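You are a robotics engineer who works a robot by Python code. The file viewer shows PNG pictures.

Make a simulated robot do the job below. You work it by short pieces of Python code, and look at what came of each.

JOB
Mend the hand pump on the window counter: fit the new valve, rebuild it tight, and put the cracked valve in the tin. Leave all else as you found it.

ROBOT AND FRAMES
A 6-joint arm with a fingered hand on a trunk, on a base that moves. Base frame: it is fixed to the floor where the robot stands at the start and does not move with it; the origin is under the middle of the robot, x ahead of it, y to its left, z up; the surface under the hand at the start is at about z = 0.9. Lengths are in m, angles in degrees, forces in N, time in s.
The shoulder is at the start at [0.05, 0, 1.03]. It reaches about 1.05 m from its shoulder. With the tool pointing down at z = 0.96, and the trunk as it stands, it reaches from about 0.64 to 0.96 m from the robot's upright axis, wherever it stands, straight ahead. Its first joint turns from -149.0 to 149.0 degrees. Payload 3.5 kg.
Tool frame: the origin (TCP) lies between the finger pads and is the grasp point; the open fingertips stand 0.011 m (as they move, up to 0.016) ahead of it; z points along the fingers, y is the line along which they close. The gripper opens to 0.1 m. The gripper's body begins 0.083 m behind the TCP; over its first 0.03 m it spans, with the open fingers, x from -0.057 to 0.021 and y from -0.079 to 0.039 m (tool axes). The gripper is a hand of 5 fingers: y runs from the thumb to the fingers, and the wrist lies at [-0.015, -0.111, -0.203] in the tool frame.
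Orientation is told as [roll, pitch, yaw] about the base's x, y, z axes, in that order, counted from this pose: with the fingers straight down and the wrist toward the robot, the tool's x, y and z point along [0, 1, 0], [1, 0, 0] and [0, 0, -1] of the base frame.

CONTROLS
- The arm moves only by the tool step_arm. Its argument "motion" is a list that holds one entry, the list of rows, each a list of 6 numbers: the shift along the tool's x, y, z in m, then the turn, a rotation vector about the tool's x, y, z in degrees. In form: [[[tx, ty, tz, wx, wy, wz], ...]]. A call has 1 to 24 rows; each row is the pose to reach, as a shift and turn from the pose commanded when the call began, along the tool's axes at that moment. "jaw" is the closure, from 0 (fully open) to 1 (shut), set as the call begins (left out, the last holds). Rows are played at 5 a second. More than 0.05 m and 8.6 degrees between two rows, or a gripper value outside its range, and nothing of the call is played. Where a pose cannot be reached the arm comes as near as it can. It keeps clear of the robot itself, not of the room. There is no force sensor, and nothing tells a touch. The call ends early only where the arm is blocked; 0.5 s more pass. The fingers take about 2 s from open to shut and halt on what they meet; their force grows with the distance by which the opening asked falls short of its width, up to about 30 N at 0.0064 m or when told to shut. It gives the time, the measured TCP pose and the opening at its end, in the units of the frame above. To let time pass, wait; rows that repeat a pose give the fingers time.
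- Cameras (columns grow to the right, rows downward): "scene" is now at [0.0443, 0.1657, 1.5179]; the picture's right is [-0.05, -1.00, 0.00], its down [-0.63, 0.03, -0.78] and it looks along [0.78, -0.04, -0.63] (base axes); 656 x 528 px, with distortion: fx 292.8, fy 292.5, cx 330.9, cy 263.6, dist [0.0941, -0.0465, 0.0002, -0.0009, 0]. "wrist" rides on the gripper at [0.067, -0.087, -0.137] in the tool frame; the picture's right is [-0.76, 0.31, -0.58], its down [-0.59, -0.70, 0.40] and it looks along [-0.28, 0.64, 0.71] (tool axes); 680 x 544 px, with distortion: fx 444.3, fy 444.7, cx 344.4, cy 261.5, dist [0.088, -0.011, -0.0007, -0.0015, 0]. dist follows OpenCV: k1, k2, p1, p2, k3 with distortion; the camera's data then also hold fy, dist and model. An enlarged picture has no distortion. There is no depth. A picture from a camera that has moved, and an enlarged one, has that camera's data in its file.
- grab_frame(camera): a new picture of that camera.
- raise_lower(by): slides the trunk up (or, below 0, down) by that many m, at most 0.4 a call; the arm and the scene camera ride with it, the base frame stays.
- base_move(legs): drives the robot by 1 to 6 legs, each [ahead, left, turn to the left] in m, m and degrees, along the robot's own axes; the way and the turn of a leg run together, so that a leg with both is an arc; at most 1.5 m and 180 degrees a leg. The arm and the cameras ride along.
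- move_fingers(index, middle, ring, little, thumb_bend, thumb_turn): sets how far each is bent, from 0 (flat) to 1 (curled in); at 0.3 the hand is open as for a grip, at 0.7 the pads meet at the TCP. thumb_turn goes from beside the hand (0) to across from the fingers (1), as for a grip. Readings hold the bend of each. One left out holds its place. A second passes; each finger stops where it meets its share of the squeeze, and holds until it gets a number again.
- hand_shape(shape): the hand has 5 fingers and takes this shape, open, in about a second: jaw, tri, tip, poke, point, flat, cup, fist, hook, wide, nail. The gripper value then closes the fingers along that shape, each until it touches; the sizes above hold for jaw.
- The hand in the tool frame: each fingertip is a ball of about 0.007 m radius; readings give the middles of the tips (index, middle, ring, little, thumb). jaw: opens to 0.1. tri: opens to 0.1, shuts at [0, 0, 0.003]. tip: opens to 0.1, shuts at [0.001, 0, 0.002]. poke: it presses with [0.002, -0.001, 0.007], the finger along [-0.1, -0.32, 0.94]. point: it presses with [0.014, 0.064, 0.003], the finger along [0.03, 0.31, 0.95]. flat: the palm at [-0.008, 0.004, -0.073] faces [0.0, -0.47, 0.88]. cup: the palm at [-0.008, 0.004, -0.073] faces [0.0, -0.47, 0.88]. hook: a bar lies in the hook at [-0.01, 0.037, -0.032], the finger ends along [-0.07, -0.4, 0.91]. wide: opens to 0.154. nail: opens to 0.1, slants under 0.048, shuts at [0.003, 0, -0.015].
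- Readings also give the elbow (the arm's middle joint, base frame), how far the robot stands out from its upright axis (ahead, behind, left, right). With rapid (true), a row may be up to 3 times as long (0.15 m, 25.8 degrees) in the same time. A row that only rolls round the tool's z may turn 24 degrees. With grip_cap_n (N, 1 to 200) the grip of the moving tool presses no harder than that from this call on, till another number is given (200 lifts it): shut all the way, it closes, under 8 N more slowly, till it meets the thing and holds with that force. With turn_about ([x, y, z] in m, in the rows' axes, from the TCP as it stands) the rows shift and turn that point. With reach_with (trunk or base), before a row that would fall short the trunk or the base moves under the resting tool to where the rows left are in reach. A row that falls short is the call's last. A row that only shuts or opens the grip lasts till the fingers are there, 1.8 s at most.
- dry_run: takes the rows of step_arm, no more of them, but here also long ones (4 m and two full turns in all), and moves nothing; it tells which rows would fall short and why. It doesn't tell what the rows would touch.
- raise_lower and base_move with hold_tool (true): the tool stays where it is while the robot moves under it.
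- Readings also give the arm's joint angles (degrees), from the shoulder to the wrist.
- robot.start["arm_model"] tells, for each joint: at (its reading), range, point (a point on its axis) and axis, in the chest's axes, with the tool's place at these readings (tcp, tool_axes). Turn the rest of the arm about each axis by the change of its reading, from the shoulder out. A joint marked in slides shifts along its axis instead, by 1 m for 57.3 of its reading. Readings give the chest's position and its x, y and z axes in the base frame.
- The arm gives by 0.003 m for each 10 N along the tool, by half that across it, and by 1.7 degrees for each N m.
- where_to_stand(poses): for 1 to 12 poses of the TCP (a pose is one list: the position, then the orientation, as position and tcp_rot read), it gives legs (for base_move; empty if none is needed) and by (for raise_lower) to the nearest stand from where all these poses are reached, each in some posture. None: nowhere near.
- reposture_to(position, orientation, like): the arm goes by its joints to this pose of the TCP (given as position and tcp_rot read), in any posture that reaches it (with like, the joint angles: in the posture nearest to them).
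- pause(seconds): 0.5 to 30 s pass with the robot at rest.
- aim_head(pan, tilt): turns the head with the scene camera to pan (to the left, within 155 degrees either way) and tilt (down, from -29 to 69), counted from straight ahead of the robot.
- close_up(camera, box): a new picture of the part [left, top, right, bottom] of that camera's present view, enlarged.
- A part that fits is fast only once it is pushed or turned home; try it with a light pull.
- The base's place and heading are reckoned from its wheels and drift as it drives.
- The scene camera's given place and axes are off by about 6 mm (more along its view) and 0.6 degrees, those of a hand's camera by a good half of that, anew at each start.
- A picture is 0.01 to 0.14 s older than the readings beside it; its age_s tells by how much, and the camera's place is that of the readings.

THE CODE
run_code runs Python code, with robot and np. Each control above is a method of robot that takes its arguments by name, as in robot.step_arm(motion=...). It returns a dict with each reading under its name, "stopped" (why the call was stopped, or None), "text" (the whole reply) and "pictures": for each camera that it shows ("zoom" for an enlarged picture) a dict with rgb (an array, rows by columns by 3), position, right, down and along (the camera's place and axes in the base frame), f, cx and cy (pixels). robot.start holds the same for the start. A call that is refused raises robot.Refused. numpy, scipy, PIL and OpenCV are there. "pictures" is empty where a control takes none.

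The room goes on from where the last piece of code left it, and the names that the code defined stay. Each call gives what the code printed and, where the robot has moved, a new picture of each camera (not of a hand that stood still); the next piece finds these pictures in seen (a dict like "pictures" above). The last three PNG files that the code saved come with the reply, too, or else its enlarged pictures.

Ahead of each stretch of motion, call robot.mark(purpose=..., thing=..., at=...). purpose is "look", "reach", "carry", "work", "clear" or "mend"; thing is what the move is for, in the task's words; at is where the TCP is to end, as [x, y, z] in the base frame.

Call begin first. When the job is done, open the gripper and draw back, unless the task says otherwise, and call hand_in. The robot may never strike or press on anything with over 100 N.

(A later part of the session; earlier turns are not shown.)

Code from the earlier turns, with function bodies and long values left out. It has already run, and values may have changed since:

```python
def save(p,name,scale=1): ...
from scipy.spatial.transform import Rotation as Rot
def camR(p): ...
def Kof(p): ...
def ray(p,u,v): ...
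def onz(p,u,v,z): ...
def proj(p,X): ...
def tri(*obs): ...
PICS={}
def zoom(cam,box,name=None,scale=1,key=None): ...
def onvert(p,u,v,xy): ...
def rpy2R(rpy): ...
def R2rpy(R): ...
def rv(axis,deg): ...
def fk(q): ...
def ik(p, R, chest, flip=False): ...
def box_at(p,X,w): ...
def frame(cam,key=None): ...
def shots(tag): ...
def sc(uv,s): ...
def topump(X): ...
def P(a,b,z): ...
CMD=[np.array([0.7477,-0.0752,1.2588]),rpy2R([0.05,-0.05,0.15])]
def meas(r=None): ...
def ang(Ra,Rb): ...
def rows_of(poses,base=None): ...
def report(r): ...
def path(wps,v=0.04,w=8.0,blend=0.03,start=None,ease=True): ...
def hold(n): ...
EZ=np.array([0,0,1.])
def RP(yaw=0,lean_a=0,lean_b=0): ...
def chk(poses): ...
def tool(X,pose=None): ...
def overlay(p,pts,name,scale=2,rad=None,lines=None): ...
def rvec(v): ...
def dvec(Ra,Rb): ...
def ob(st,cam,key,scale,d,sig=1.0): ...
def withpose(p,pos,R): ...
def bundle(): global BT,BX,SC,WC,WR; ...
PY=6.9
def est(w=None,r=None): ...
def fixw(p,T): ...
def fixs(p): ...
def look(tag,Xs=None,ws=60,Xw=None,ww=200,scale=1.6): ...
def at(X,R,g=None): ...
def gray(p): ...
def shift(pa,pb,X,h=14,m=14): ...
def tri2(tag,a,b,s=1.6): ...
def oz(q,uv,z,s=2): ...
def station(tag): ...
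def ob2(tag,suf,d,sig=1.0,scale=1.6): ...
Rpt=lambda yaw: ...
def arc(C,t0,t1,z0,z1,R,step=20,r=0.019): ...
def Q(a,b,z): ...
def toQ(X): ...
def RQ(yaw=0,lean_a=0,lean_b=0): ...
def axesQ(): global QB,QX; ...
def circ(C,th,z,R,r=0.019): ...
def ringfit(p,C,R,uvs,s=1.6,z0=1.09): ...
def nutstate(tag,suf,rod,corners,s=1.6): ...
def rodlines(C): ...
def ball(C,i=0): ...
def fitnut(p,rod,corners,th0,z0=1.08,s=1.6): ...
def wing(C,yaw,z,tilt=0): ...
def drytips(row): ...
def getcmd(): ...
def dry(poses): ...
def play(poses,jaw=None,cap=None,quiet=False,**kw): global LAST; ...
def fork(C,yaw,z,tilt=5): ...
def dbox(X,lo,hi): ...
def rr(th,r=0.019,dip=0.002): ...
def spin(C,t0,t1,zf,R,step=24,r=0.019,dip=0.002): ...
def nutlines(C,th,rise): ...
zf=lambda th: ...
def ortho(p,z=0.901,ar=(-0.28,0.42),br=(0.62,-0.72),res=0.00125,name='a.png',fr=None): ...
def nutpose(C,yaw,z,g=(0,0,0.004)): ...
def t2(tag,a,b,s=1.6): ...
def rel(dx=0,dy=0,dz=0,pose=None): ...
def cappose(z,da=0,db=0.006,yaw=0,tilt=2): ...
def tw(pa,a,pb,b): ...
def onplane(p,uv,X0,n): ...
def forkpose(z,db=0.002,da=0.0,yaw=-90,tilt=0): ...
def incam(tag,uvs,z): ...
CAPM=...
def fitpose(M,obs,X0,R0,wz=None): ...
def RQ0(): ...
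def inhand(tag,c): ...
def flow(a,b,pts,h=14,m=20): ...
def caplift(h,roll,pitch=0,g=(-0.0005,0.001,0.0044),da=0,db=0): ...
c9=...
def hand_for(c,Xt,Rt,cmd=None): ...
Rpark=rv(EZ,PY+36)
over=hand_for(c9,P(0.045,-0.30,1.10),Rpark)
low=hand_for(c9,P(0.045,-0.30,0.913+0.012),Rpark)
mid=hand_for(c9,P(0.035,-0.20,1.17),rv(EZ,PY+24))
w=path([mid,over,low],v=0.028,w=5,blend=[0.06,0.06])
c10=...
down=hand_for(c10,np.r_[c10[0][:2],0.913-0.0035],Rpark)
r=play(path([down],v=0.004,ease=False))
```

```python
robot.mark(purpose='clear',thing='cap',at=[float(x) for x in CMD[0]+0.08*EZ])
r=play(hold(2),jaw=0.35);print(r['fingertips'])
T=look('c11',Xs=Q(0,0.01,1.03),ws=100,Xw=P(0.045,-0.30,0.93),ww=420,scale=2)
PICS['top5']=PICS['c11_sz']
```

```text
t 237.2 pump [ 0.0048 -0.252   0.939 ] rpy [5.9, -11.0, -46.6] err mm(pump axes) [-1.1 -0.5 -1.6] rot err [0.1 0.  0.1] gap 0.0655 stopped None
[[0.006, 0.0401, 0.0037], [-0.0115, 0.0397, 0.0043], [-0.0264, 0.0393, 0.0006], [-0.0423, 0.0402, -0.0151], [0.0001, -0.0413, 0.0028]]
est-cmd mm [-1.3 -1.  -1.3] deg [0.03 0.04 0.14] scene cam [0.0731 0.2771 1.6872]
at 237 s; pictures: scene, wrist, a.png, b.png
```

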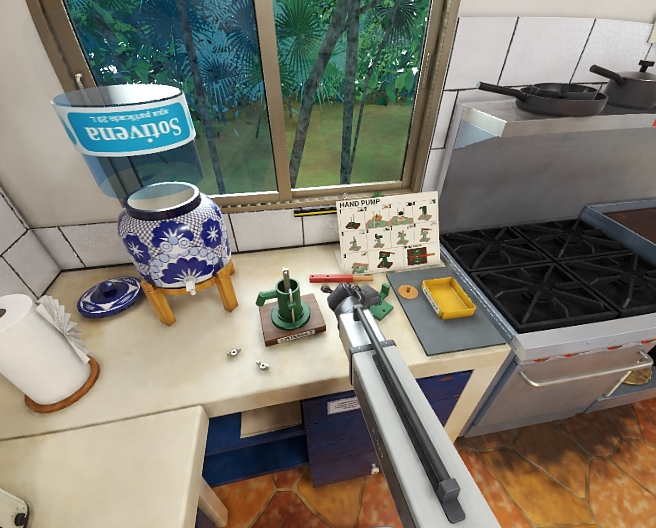

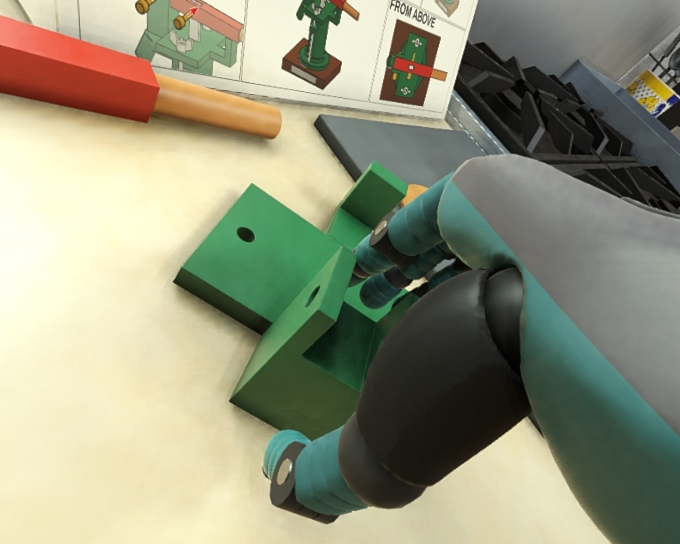

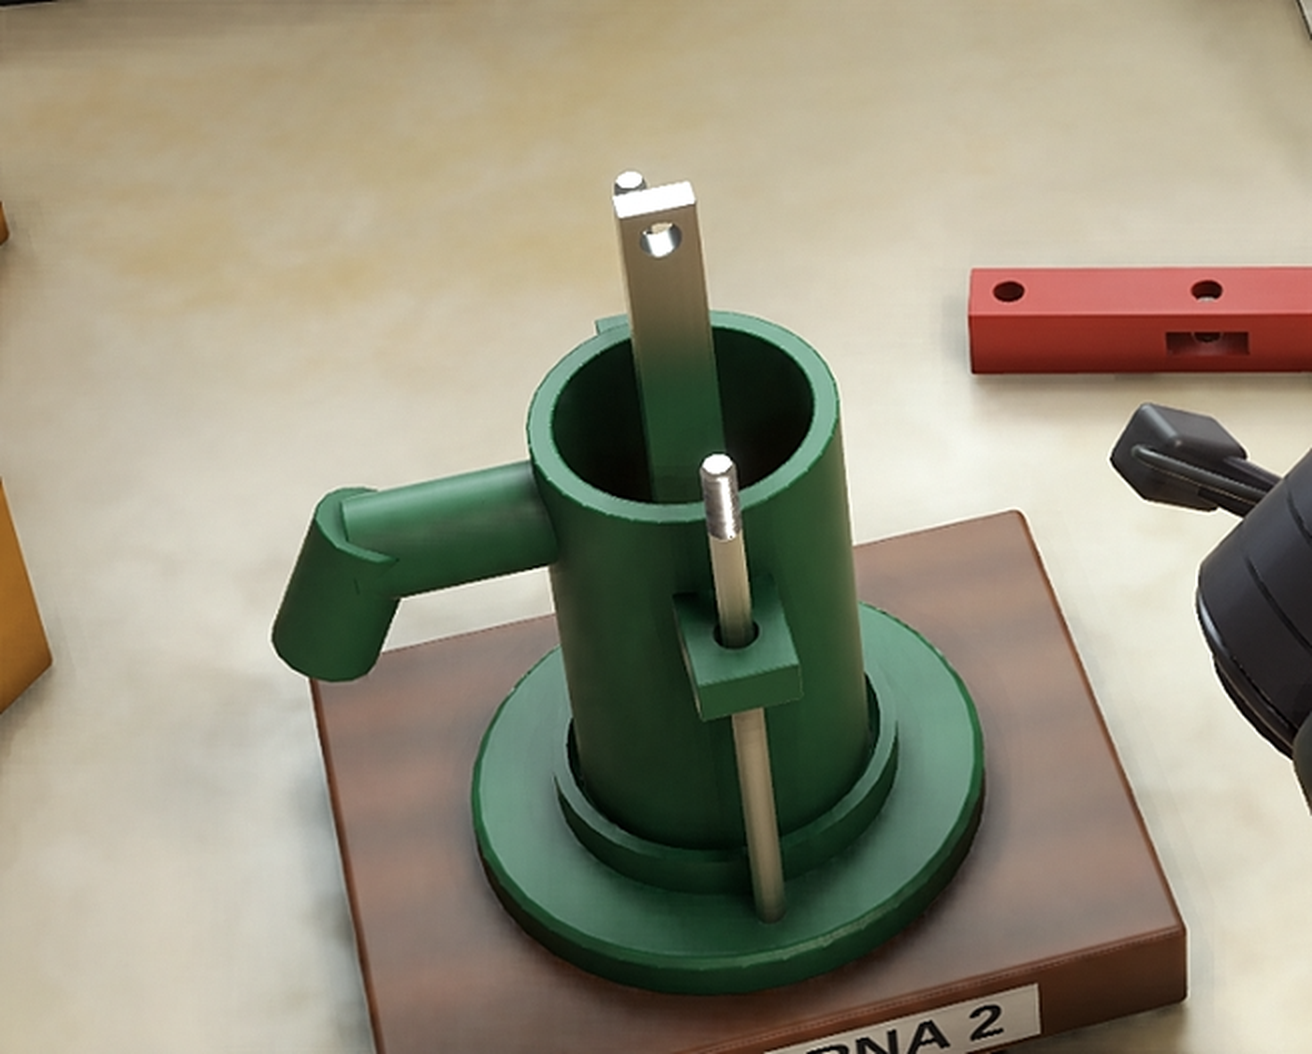

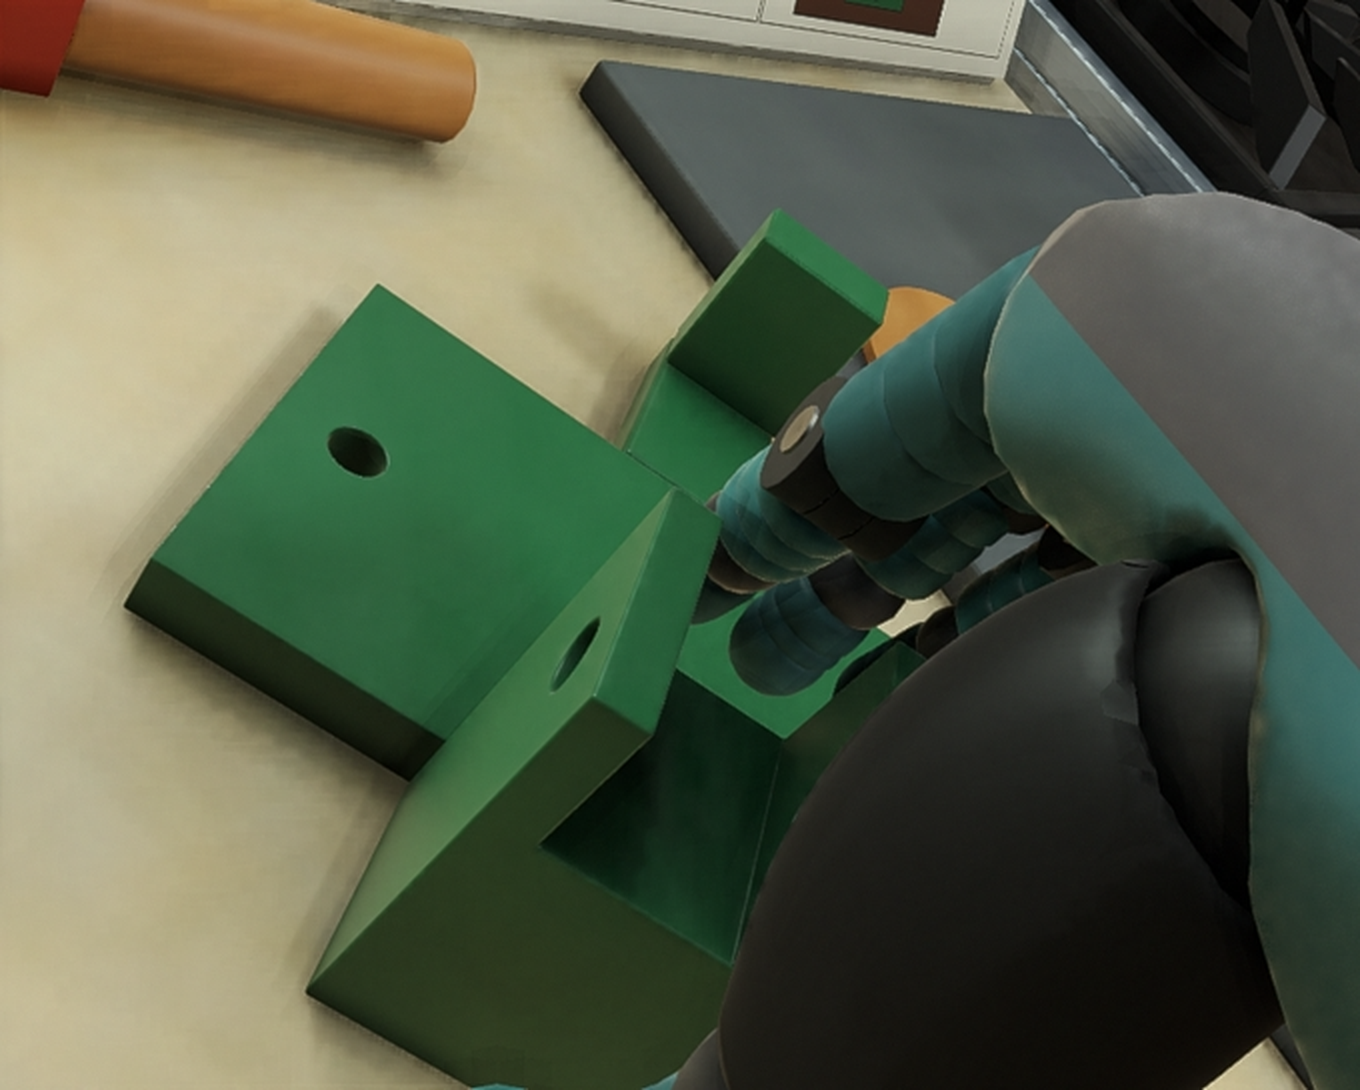

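```python
q=PICS['top5']
def fitcirc(p,uvs,z,s=2,fr=toQ):
    X=np.array([fr(onz(p,*sc(uv,s),z))[:2] for uv in uvs]);A=np.c_[2*X,np.ones(len(X))];c=np.linalg.lstsq(A,(X**2).sum(1),rcond=None)[0];r=np.sqrt(c[2]+c[0]**2+c[1]**2)
    print('z',z,'centre',c[:2],'r %.4f'%r,'res',(np.linalg.norm(X-c[:2],axis=1)-r).round(4));return c[:2],r
fitcirc(q,[(528,430),(838,400),(735,312),(675,522),(560,365),(800,470),(565,493),(810,348)],1.066)
fitcirc(q,[(552,430),(814,405),(730,326),(660,503),(580,372),(785,462),(580,478)],1.066)
for z in (0.939,0.941,0.943): fitcirc(q,[(473,795),(984,755),(700,956),(850,925),(530,900),(930,640),(520,680)],z)
for z in (0.948,0.95,0.952): 
    fitcirc(q,[(554,760),(899,725),(700,868),(830,838),(600,835),(880,680)],z)
    fitcirc(q,[(567,750),(880,720),(700,851),(830,815),(600,815)],z)
f=lambda uv,z:toQ(onz(q,*sc(uv,2),z))
print('rodN',f((717,463),1.0965),'rodF',f((629,180),1.0965),'plunger',[f(uv,1.134) for uv in [(613,197),(691,182),(696,202),(617,218)]])
g_=lambda uv,a:toQ(onplane(q,sc(uv,2),Q(a,0,0),QX))
print('rod foot',g_((770,915),-0.0524),'lug hole',g_((737,635),-0.0524),'thread end',g_((723,532),-0.0524))
print('lug',[f(uv,1.044) for uv in [(694,686),(799,664),(673,595)]])
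print('spout',[g_(uv,0) for uv in [(530,461),(375,488),(550,566),(400,598),(350,488),(315,512),(273,630),(377,660),(330,680)]])
```

```text
z 1.066 centre [ 0.0002 -0.0001] r 0.0365 res [ 0.0001  0.0003  0.0005  0.0005 -0.0006 -0.0008  0.0001 -0.0002]
z 1.066 centre [ 0.0003 -0.0004] r 0.0310 res [ 0.0003 -0.0002  0.0005 -0.0001 -0.0008 -0.0001  0.0003]
z 0.939 centre [ 0.0045 -0.0013] r 0.0653 res [ 0.0008  0.0007 -0.0007  0.0002 -0.0002 -0.0005 -0.0003]
z 0.941 centre [ 0.0027 -0.0011] r 0.0651 res [ 0.0008  0.0007 -0.0007  0.0002 -0.0002 -0.0005 -0.0003]
z 0.943 centre [ 0.0008 -0.0009] r 0.0649 res [ 0.0008  0.0007 -0.0007  0.0002 -0.0001 -0.0005 -0.0003]
z 0.948 centre [ 0.0033 -0.0011] r 0.0437 res [ 0.0007  0.0005 -0.0006  0.0007 -0.0005 -0.0008]
z 0.948 centre [ 0.0057 -0.001 ] r 0.0403 res [ 0.0002 -0.0003 -0.0003  0.0005 -0.0002]
z 0.95 centre [ 0.0015 -0.0009] r 0.0436 res [ 0.0007  0.0005 -0.0006  0.0007 -0.0005 -0.0008]
z 0.95 centre [ 0.0039 -0.0008] r 0.0402 res [ 0.0002 -0.0003 -0.0003  0.0005 -0.0002]
z 0.952 centre [-0.0004 -0.0007] r 0.0435 res [ 0.0007  0.0005 -0.0006  0.0007 -0.0005 -0.0008]
z 0.952 centre [ 0.0021 -0.0006] r 0.0401 res [ 0.0002 -0.0003 -0.0003  0.0005 -0.0002]
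rodN [-0.0515  0.      1.0965] rodF [ 0.0527 -0.0006  1.0965] plunger [array([0.0018, 0.0092, 1.134 ]), array([ 0.0015, -0.0087,  1.134 ]), array([-0.0058, -0.0083,  1.134 ]), array([-0.0057,  0.0097,  1.134 ])]
rod foot [-0.0524  0.0007  0.9425] lug hole [-0.0524  0.0004  1.0423] thread end [-0.0524  0.0007  1.0759]
lug [array([-0.0666,  0.0133,  1.044 ]), array([-0.0675, -0.011 ,  1.044 ]), array([-0.0367,  0.012 ,  1.044 ])]
spout [array([0.    , 0.0371, 1.0614]), array([0.    , 0.0733, 1.0637]), array([-0.    ,  0.0365,  1.0261]), array([0.    , 0.0726, 1.0268]), array([0.    , 0.0788, 1.0654]), array([0.    , 0.0877, 1.0603]), array([0.    , 0.1029, 1.0258]), array([0.    , 0.0808, 1.008 ]), array([0.    , 0.0926, 1.005 ])]
at 237 s; pictures: none, as the robot has not moved
```

```python
CAPP=fitpose(CAPM,[(PICS['c11_wz'],2,{'FR':(377,284),'FL':(152,558),'FLb':(123,604),'kIF':(673,487),'kOF':(595,697),'kOFb':(306,991)})],P(0.045,-0.30,0.913),Rpark)
def plpose(z,yaw=0,C=None): return at((Q(-0.002,0.0004,0) if C is None else C)*[1,1,0]+z*EZ,RQ(yaw))
robot.mark(purpose='reach',thing='plunger',at=[float(x) for x in plpose(1.1245)[0]])
w=path([(CMD[0]+0.09*EZ,CMD[1]),(P(0.015,-0.16,1.165),RQ(-22)),plpose(1.162)],v=0.04,blend=[0.05,0.06])
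print(len(w));r=play(w)
LAST=robot.hand_shape(shape='tip')
r=play(path([plpose(1.147)],v=0.004),jaw=0.75,cap=25);print(r['bend'],r['fingertips'])
T=look('pl0',Xs=P(0.045,-0.30,0.93),ws=70,Xw=Q(0,0,1.12),ww=300)
```

```text
Q [-0.0214 -0.2944  0.9093] rot about a,b,z [ 0.32 -0.19 27.83] res mm 0.48
12
t 240.0 pump [ 0.0212 -0.0067  1.1643] rpy [0.0, 0.0, 15.0] err mm(pump axes) [ 1.   1.  -0.7] rot err [0.  0.  0.2] gap 0.0659 stopped None
t 242.6 pump [ 0.0198 -0.0074  1.1494] rpy [0.1, 0.0, 14.9] err mm(pump axes) [-0.4  0.2 -0.6] rot err [0.1 0.  0. ] gap 0.0273 stopped None
[0.58, 0.91, 0.93, 0.95, 0.58, 1.0] [[-0.0002, 0.0202, 0.0045], [-0.0084, -0.0125, -0.0319], [-0.0238, -0.0165, -0.0395], [-0.0323, -0.0151, -0.0473], [-0.0002, -0.0247, 0.0031]]
est-cmd mm [-0.2 -0.6 -0.4] deg [0.05 0.05 0.08] scene cam [0.0732 0.2777 1.6872]
at 243 s; pictures: scene, wrist, a.png, b.png
```

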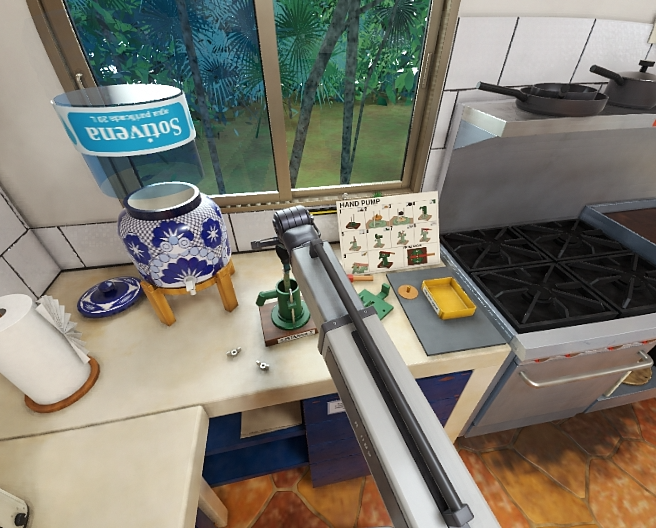

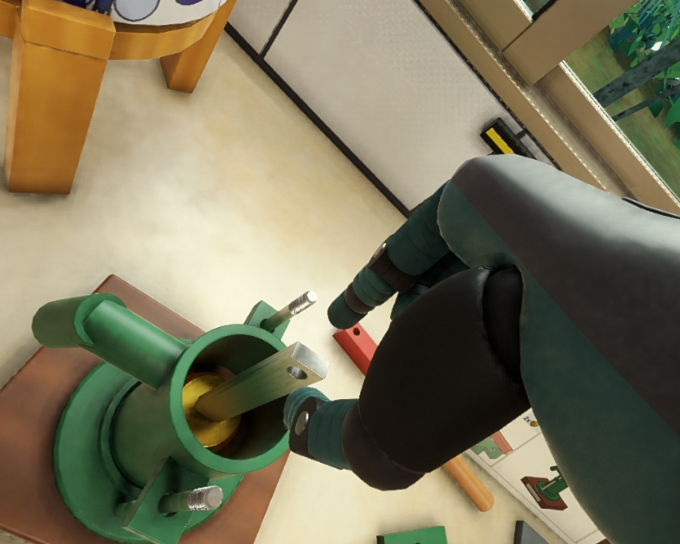

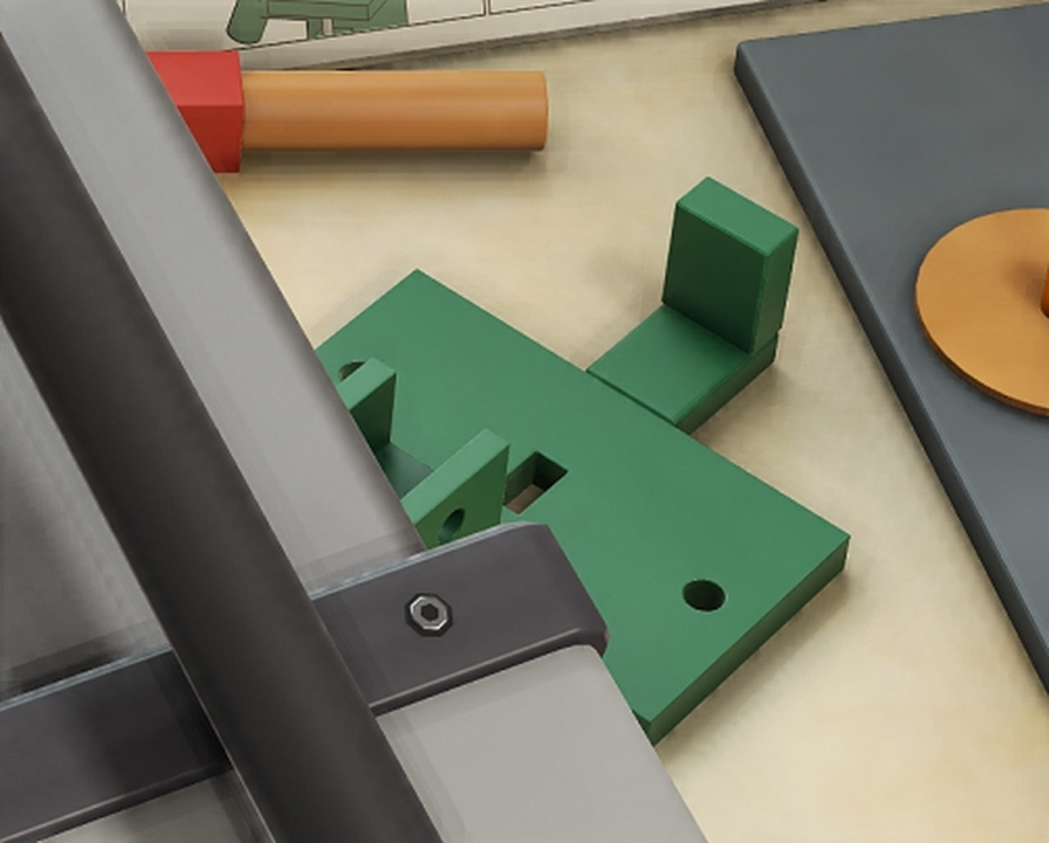

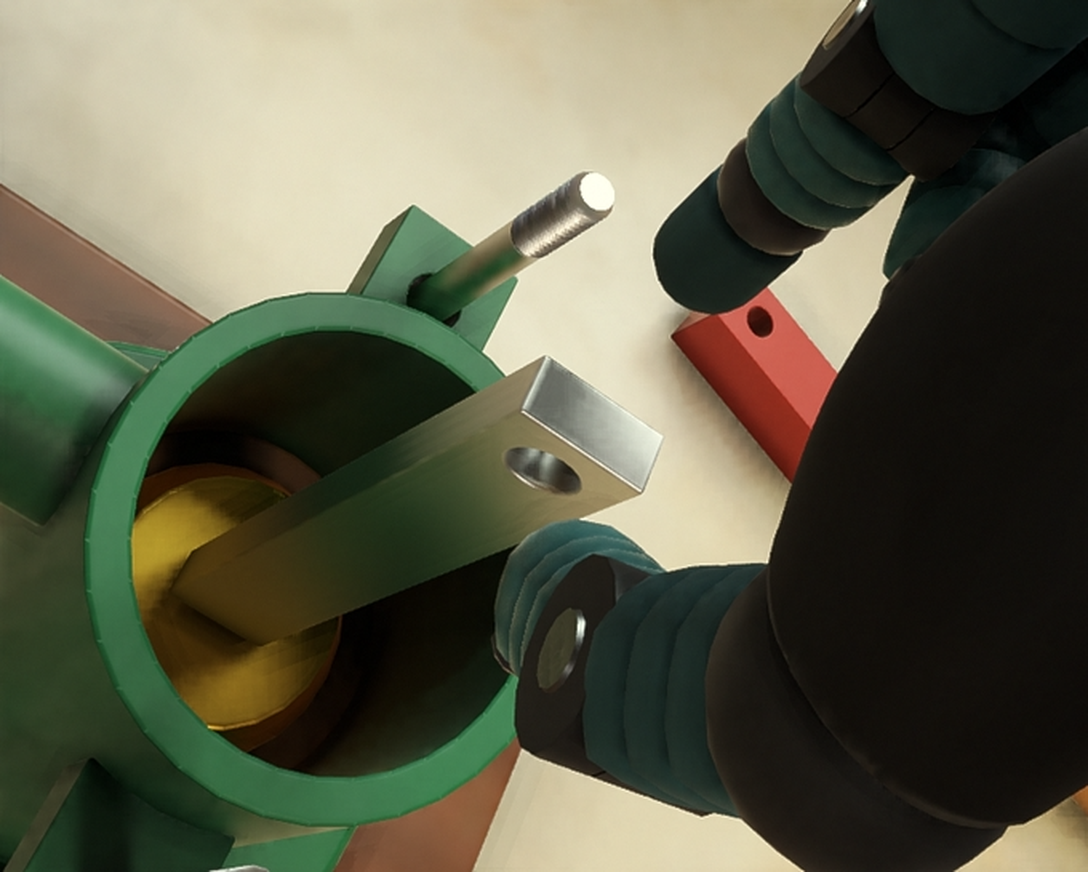

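```python
wz=PICS['pl0_wz'];T=wz['T']
B=[onz(wz,*sc(uv,1.6),1.134) for uv in [(546,356),(663,436),(641,492),(521,412)]]
print([toQ(b) for b in B]);c=np.mean(B,0);ct=T[1].T@(c-T[0]);print('tool',ct)
print('rodF',toQ(onz(wz,*sc((597,190),1.6),1.0965)))
fitcirc(wz,[(320,293),(85,570),(350,824),(165,360),(140,730),(440,320),(470,770)],1.066,1.6)
hole=onplane(wz,sc((542,470),1.6),B[2],QX);print('hole',toQ(hole))
print('rod foot',toQ(onplane(wz,sc((173,587),1.6),B[2],QX)),toQ(onplane(wz,sc((262,646),1.6),B[2],QX)))
ht=T[1].T@(hole-T[0])
r=play(path([rel(ct[0]-0.0003,ct[1]+0.0008,ht[2]-0.003)],v=0.008))
r=play(hold(7),jaw=1.0,cap=25);print(r['bend'],r['fingertips'])
PLG=(CMD[0].copy(),CMD[1].copy())
T=look('pl1',Xs=Q(0,0,1.10),ws=80,Xw=Q(0,0,1.10),ww=340)
```

```text
[array([0.002, 0.009, 1.134]), array([ 0.002 , -0.0082,  1.134 ]), array([-0.0055, -0.0081,  1.134 ]), array([-0.0055,  0.0089,  1.134 ])]
tool [0.0006 0.0005 0.0156]
rodF [ 0.0519 -0.0011  1.0965]
z 1.066 centre [-0.001  -0.0001] r 0.0367 res [-0.0002 -0.0001  0.0002 -0.0003  0.0004  0.0005 -0.0005]
hole [-0.0055  0.0005  1.1253]
rod foot [-0.0055  0.0096  1.0232] [-0.0055 -0.0086  1.0203]
t 244.0 pump [ 0.021  -0.0072  1.1271] rpy [0.1, 0.0, 14.9] err mm(pump axes) [-0.4 -0.  -1.5] rot err [0.1 0.  0. ] gap 0.0233 stopped None
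t 248.6 pump [ 0.0206 -0.0073  1.1269] rpy [0.1, 0.0, 14.9] err mm(pump axes) [-0.8 -0.1 -1.7] rot err [0.1 0.  0. ] gap 0.003 stopped None
[0.71, 1.0, 1.0, 1.0, 0.68, 1.0] [[0.0023, 0.0061, 0.0023], [-0.0079, -0.0159, -0.0476], [-0.0221, -0.0204, -0.0553], [-0.0315, -0.017, -0.0626], [0.0001, -0.0093, 0.0019]]
est-cmd mm [-0.1 -0.2 -1.6] deg [0.1  0.04 0.12] scene cam [0.0734 0.2778 1.6871]
at 249 s; pictures: scene, wrist, a.png, b.png
```

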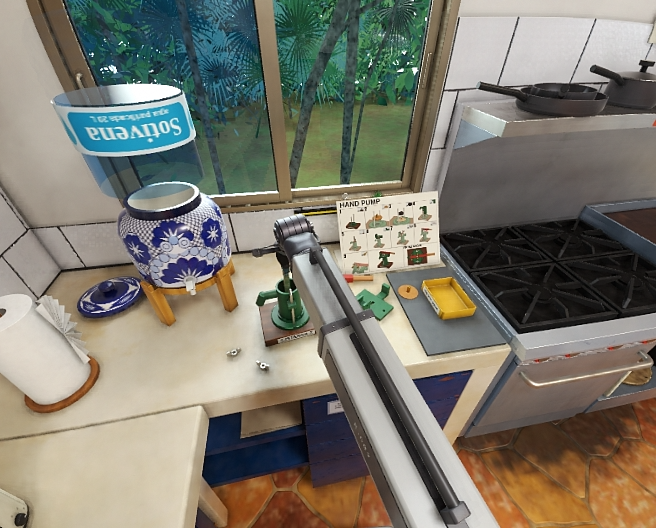

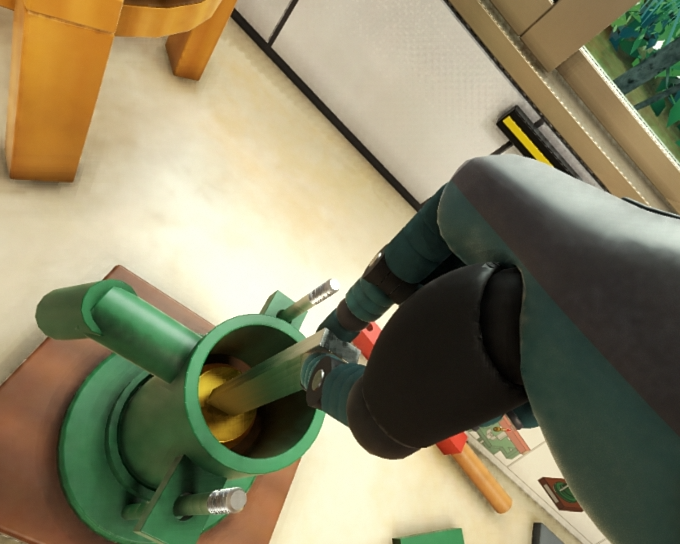

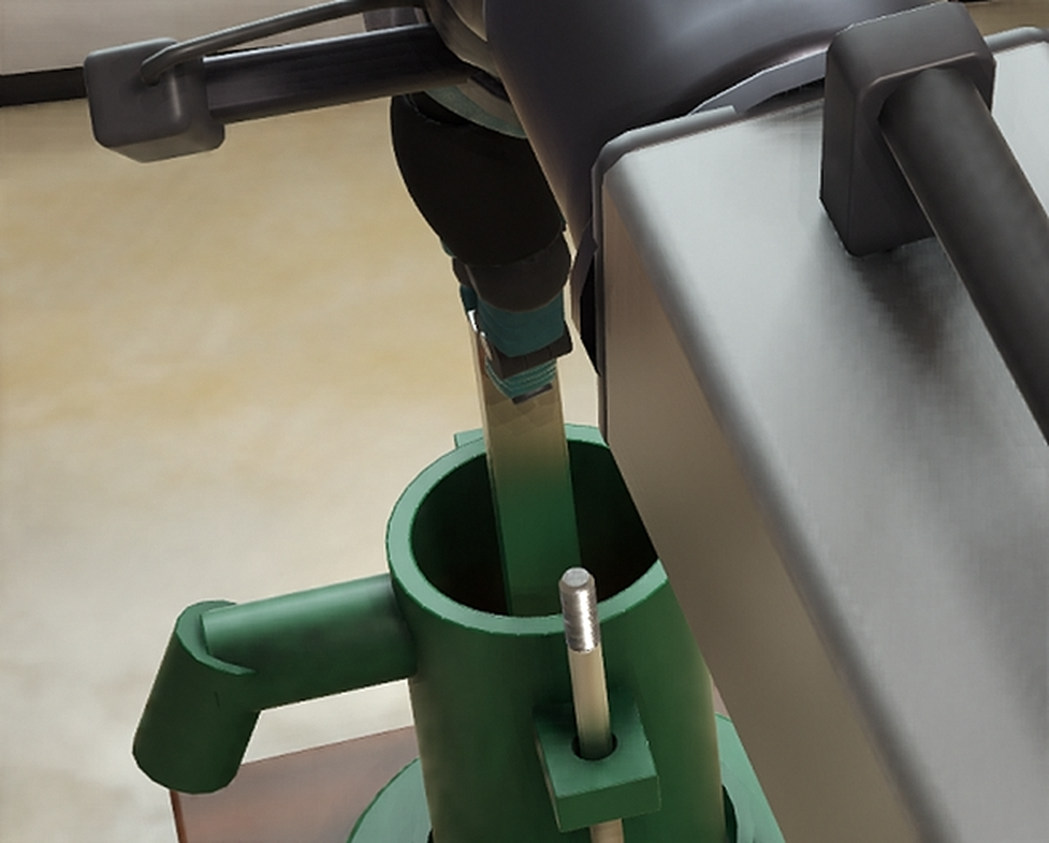

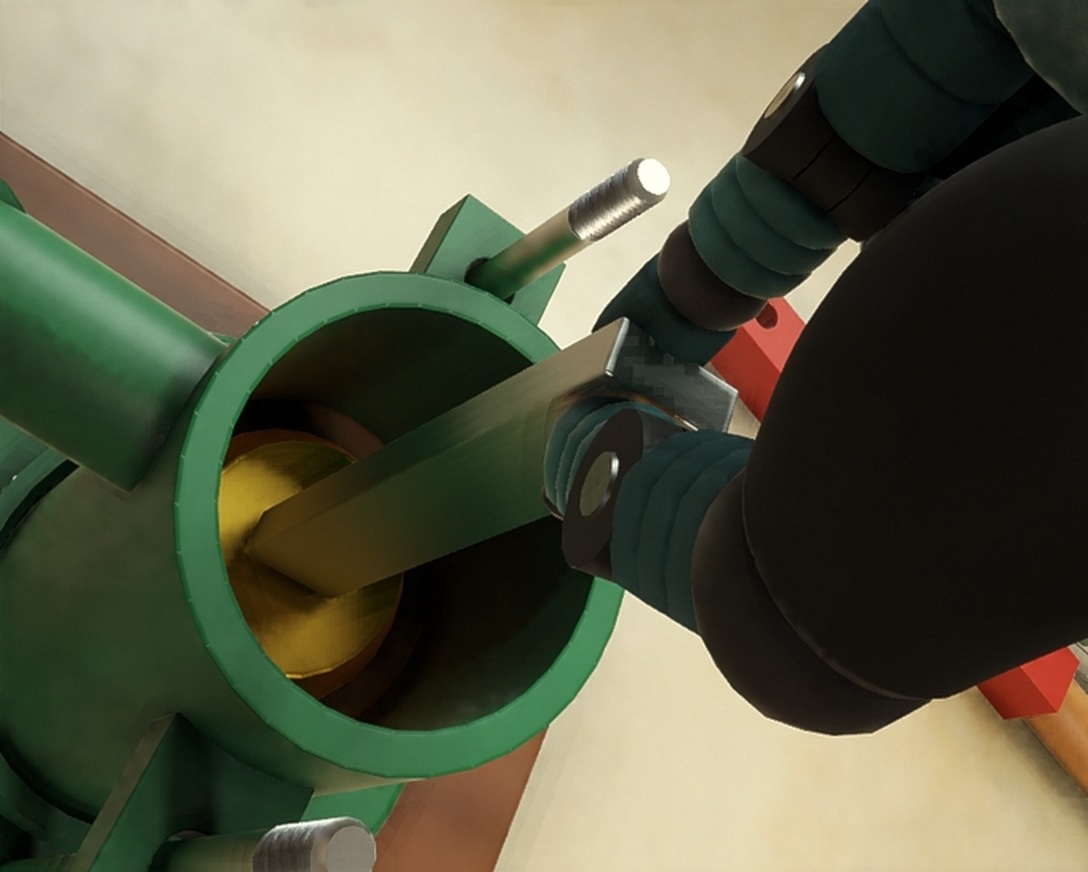

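```python
robot.mark(purpose='carry',thing='plunger',at=[float(x) for x in P(0.005,0.175,1.04)])
r=play([rel(dz=-d) for d in (0.003,0.008,0.015,0.024,0.034)]);print(r['fingertips'])
T=look('pl2',Xs=Q(0,0,1.10),ws=80,Xw=Q(0,0,1.12),ww=340)
```

```text
t 250.0 pump [ 0.022  -0.0077  1.1622] rpy [0.1, 0.1, 14.9] err mm(pump axes) [ 0.5 -0.5 -0.4] rot err [0.1 0.1 0. ] gap 0.0002 stopped None
[[0.0037, 0.0038, 0.0004], [-0.0077, -0.0143, -0.0488], [-0.0221, -0.0204, -0.0553], [-0.0315, -0.017, -0.0626], [-0.0029, -0.008, 0.0019]]
est-cmd mm [ 0.3 -0.6 -0.5] deg [0.05 0.12 0.05] scene cam [0.0734 0.2778 1.6871]
at 250 s; pictures: scene, wrist, a.png, b.png
```

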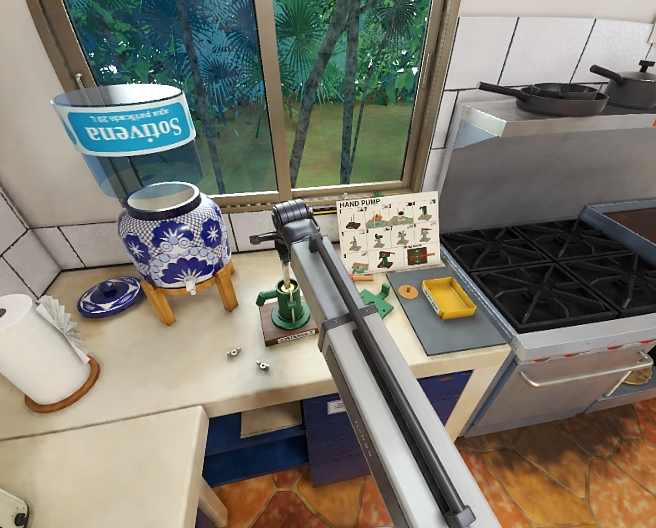

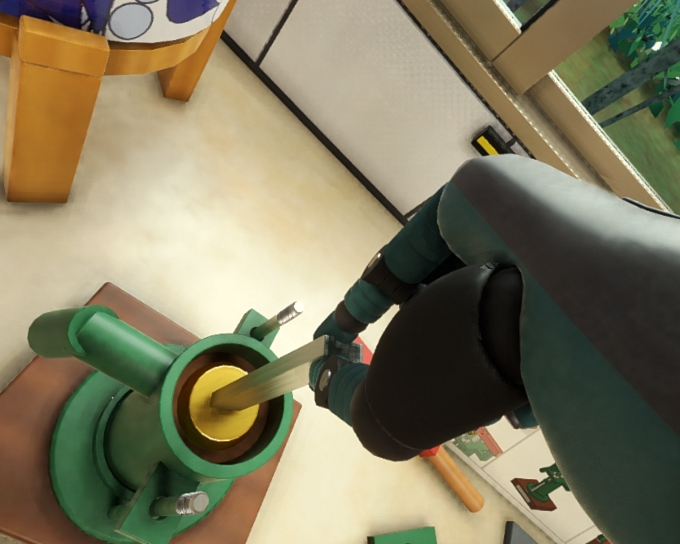

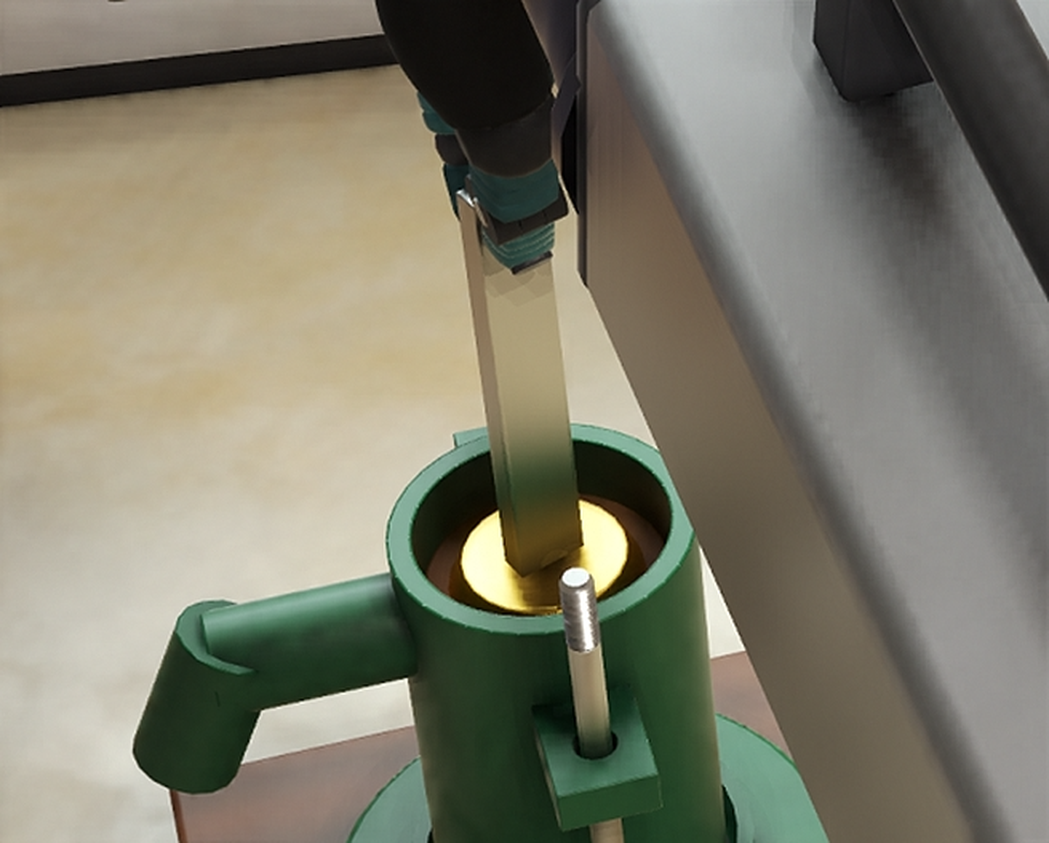

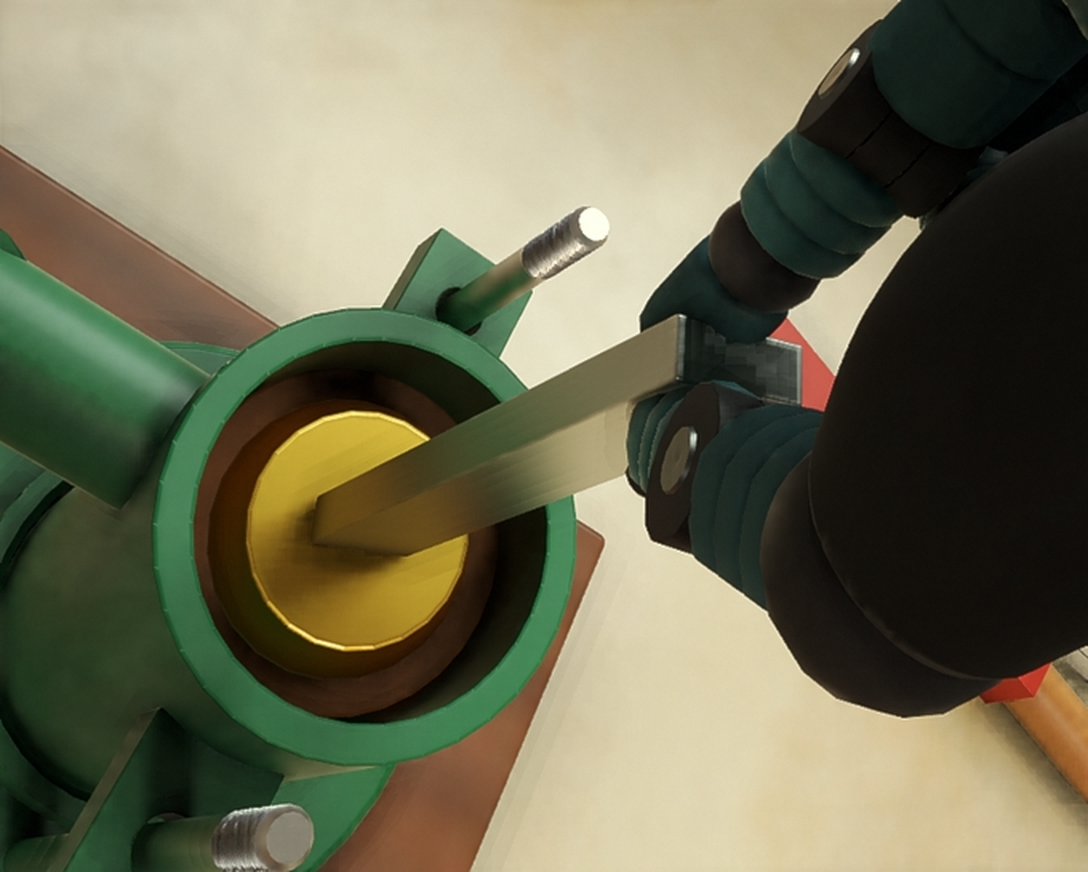

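```python
r=play([rel(dz=-d) for d in (0.002,0.004,0.007,0.010,0.012)],cap=11);print(r['fingertips'],r['bend'])
T=look('pl3',Xs=Q(0,0,1.10),ws=80,Xw=Q(0,0,1.13),ww=340)
```

```text
t 251.5 pump [ 0.0213 -0.0065  1.1744] rpy [0.1, 0.0, 14.9] err mm(pump axes) [-0.1  0.7 -0.2] rot err [0.1 0.  0. ] gap 0.0016 stopped None
[[0.0018, 0.0056, 0.0009], [-0.0077, -0.0143, -0.0488], [-0.0221, -0.0204, -0.0553], [-0.0315, -0.017, -0.0626], [0.0001, -0.009, 0.0029]] [0.71, 1.0, 1.0, 1.0, 0.68, 1.0]
est-cmd mm [0.1 0.2 0.2] deg [0.06 0.02 0.1 ] scene cam [0.0735 0.2778 1.6871]
at 251 s; pictures: scene, wrist, a.png, b.png
```

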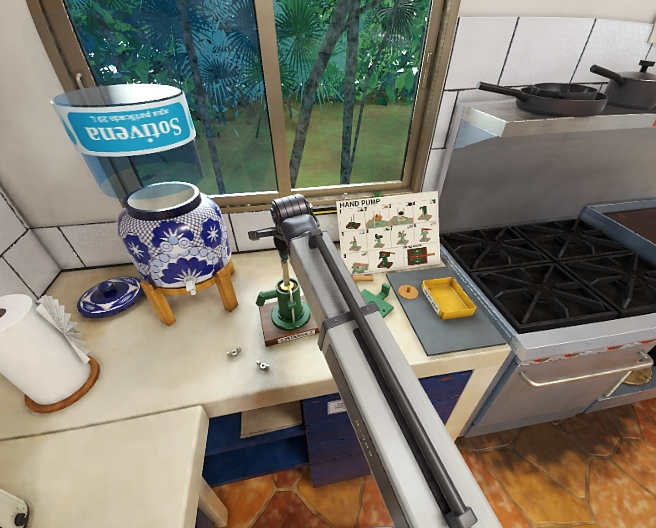

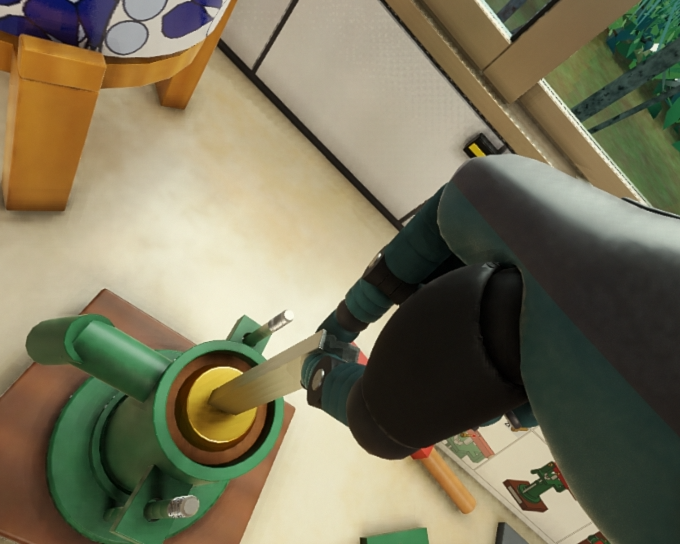

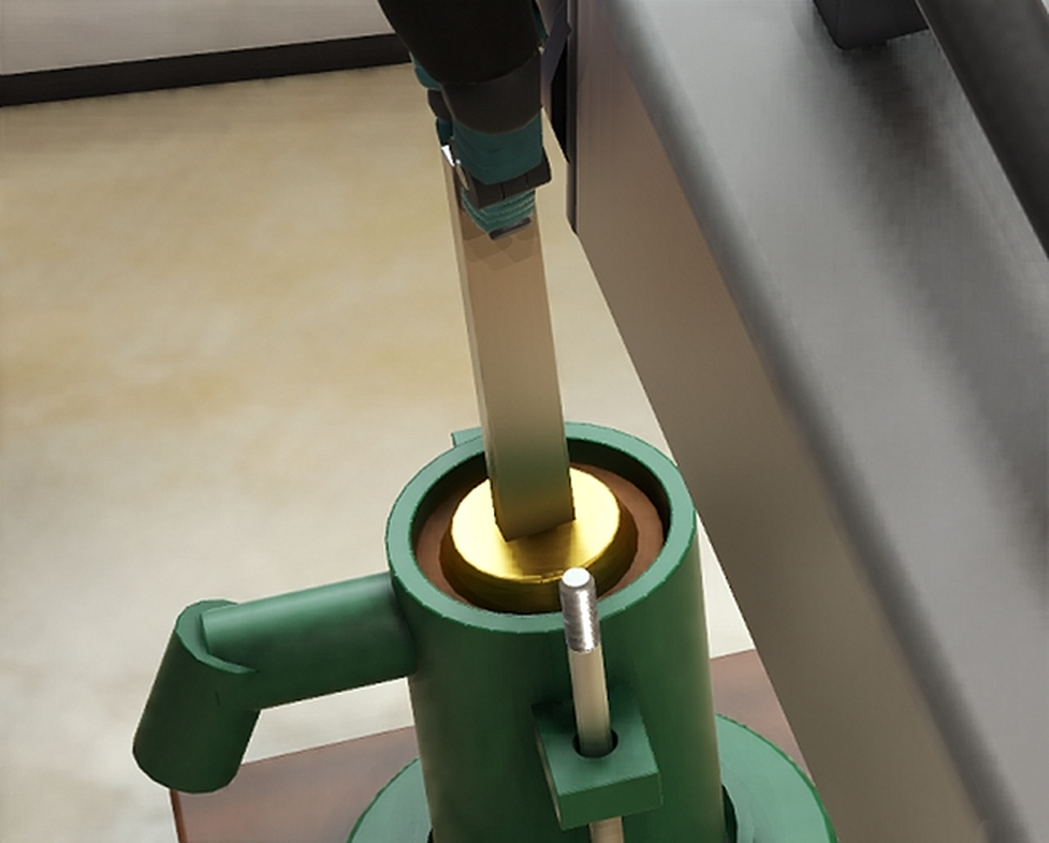

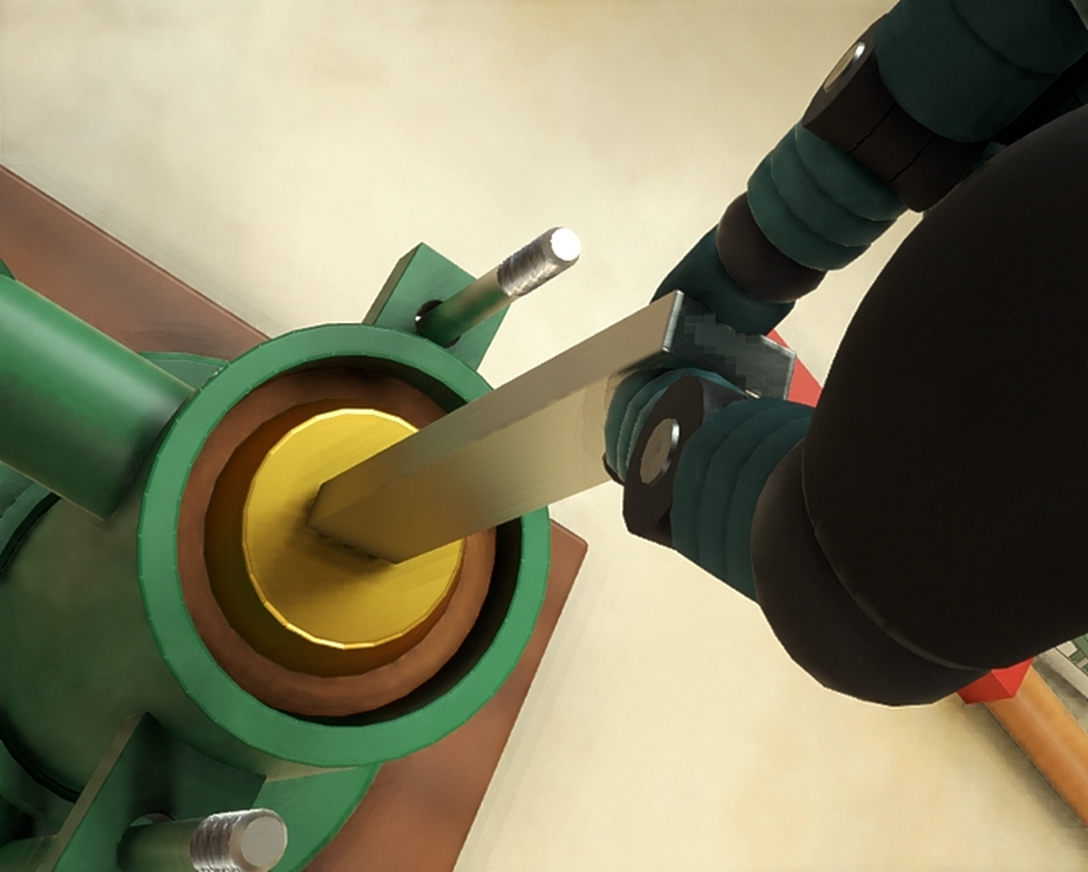

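```python
r=play(path([rel(dz=-0.05)],v=0.013));print(r['fingertips'])
T=look('pl4',Xs=Q(0,0,1.13),ws=90,Xw=Q(0,0,1.15),ww=340)
```

```text
t 253.0 pump [ 0.0229 -0.0064  1.225 ] rpy [0.1, 0.0, 14.9] err mm(pump axes) [1.4 0.9 0.4] rot err [0.1 0.  0. ] gap 0.0009 stopped None
[[0.0018, 0.0049, 0.0009], [-0.0077, -0.0143, -0.0488], [-0.0221, -0.0204, -0.0553], [-0.0315, -0.017, -0.0626], [0.0001, -0.009, 0.0029]]
est-cmd mm [1.2 0.4 0.4] deg [0.06 0.02 0.07] scene cam [0.0735 0.2778 1.6871]
at 253 s; pictures: scene, wrist, a.png, b.png
```

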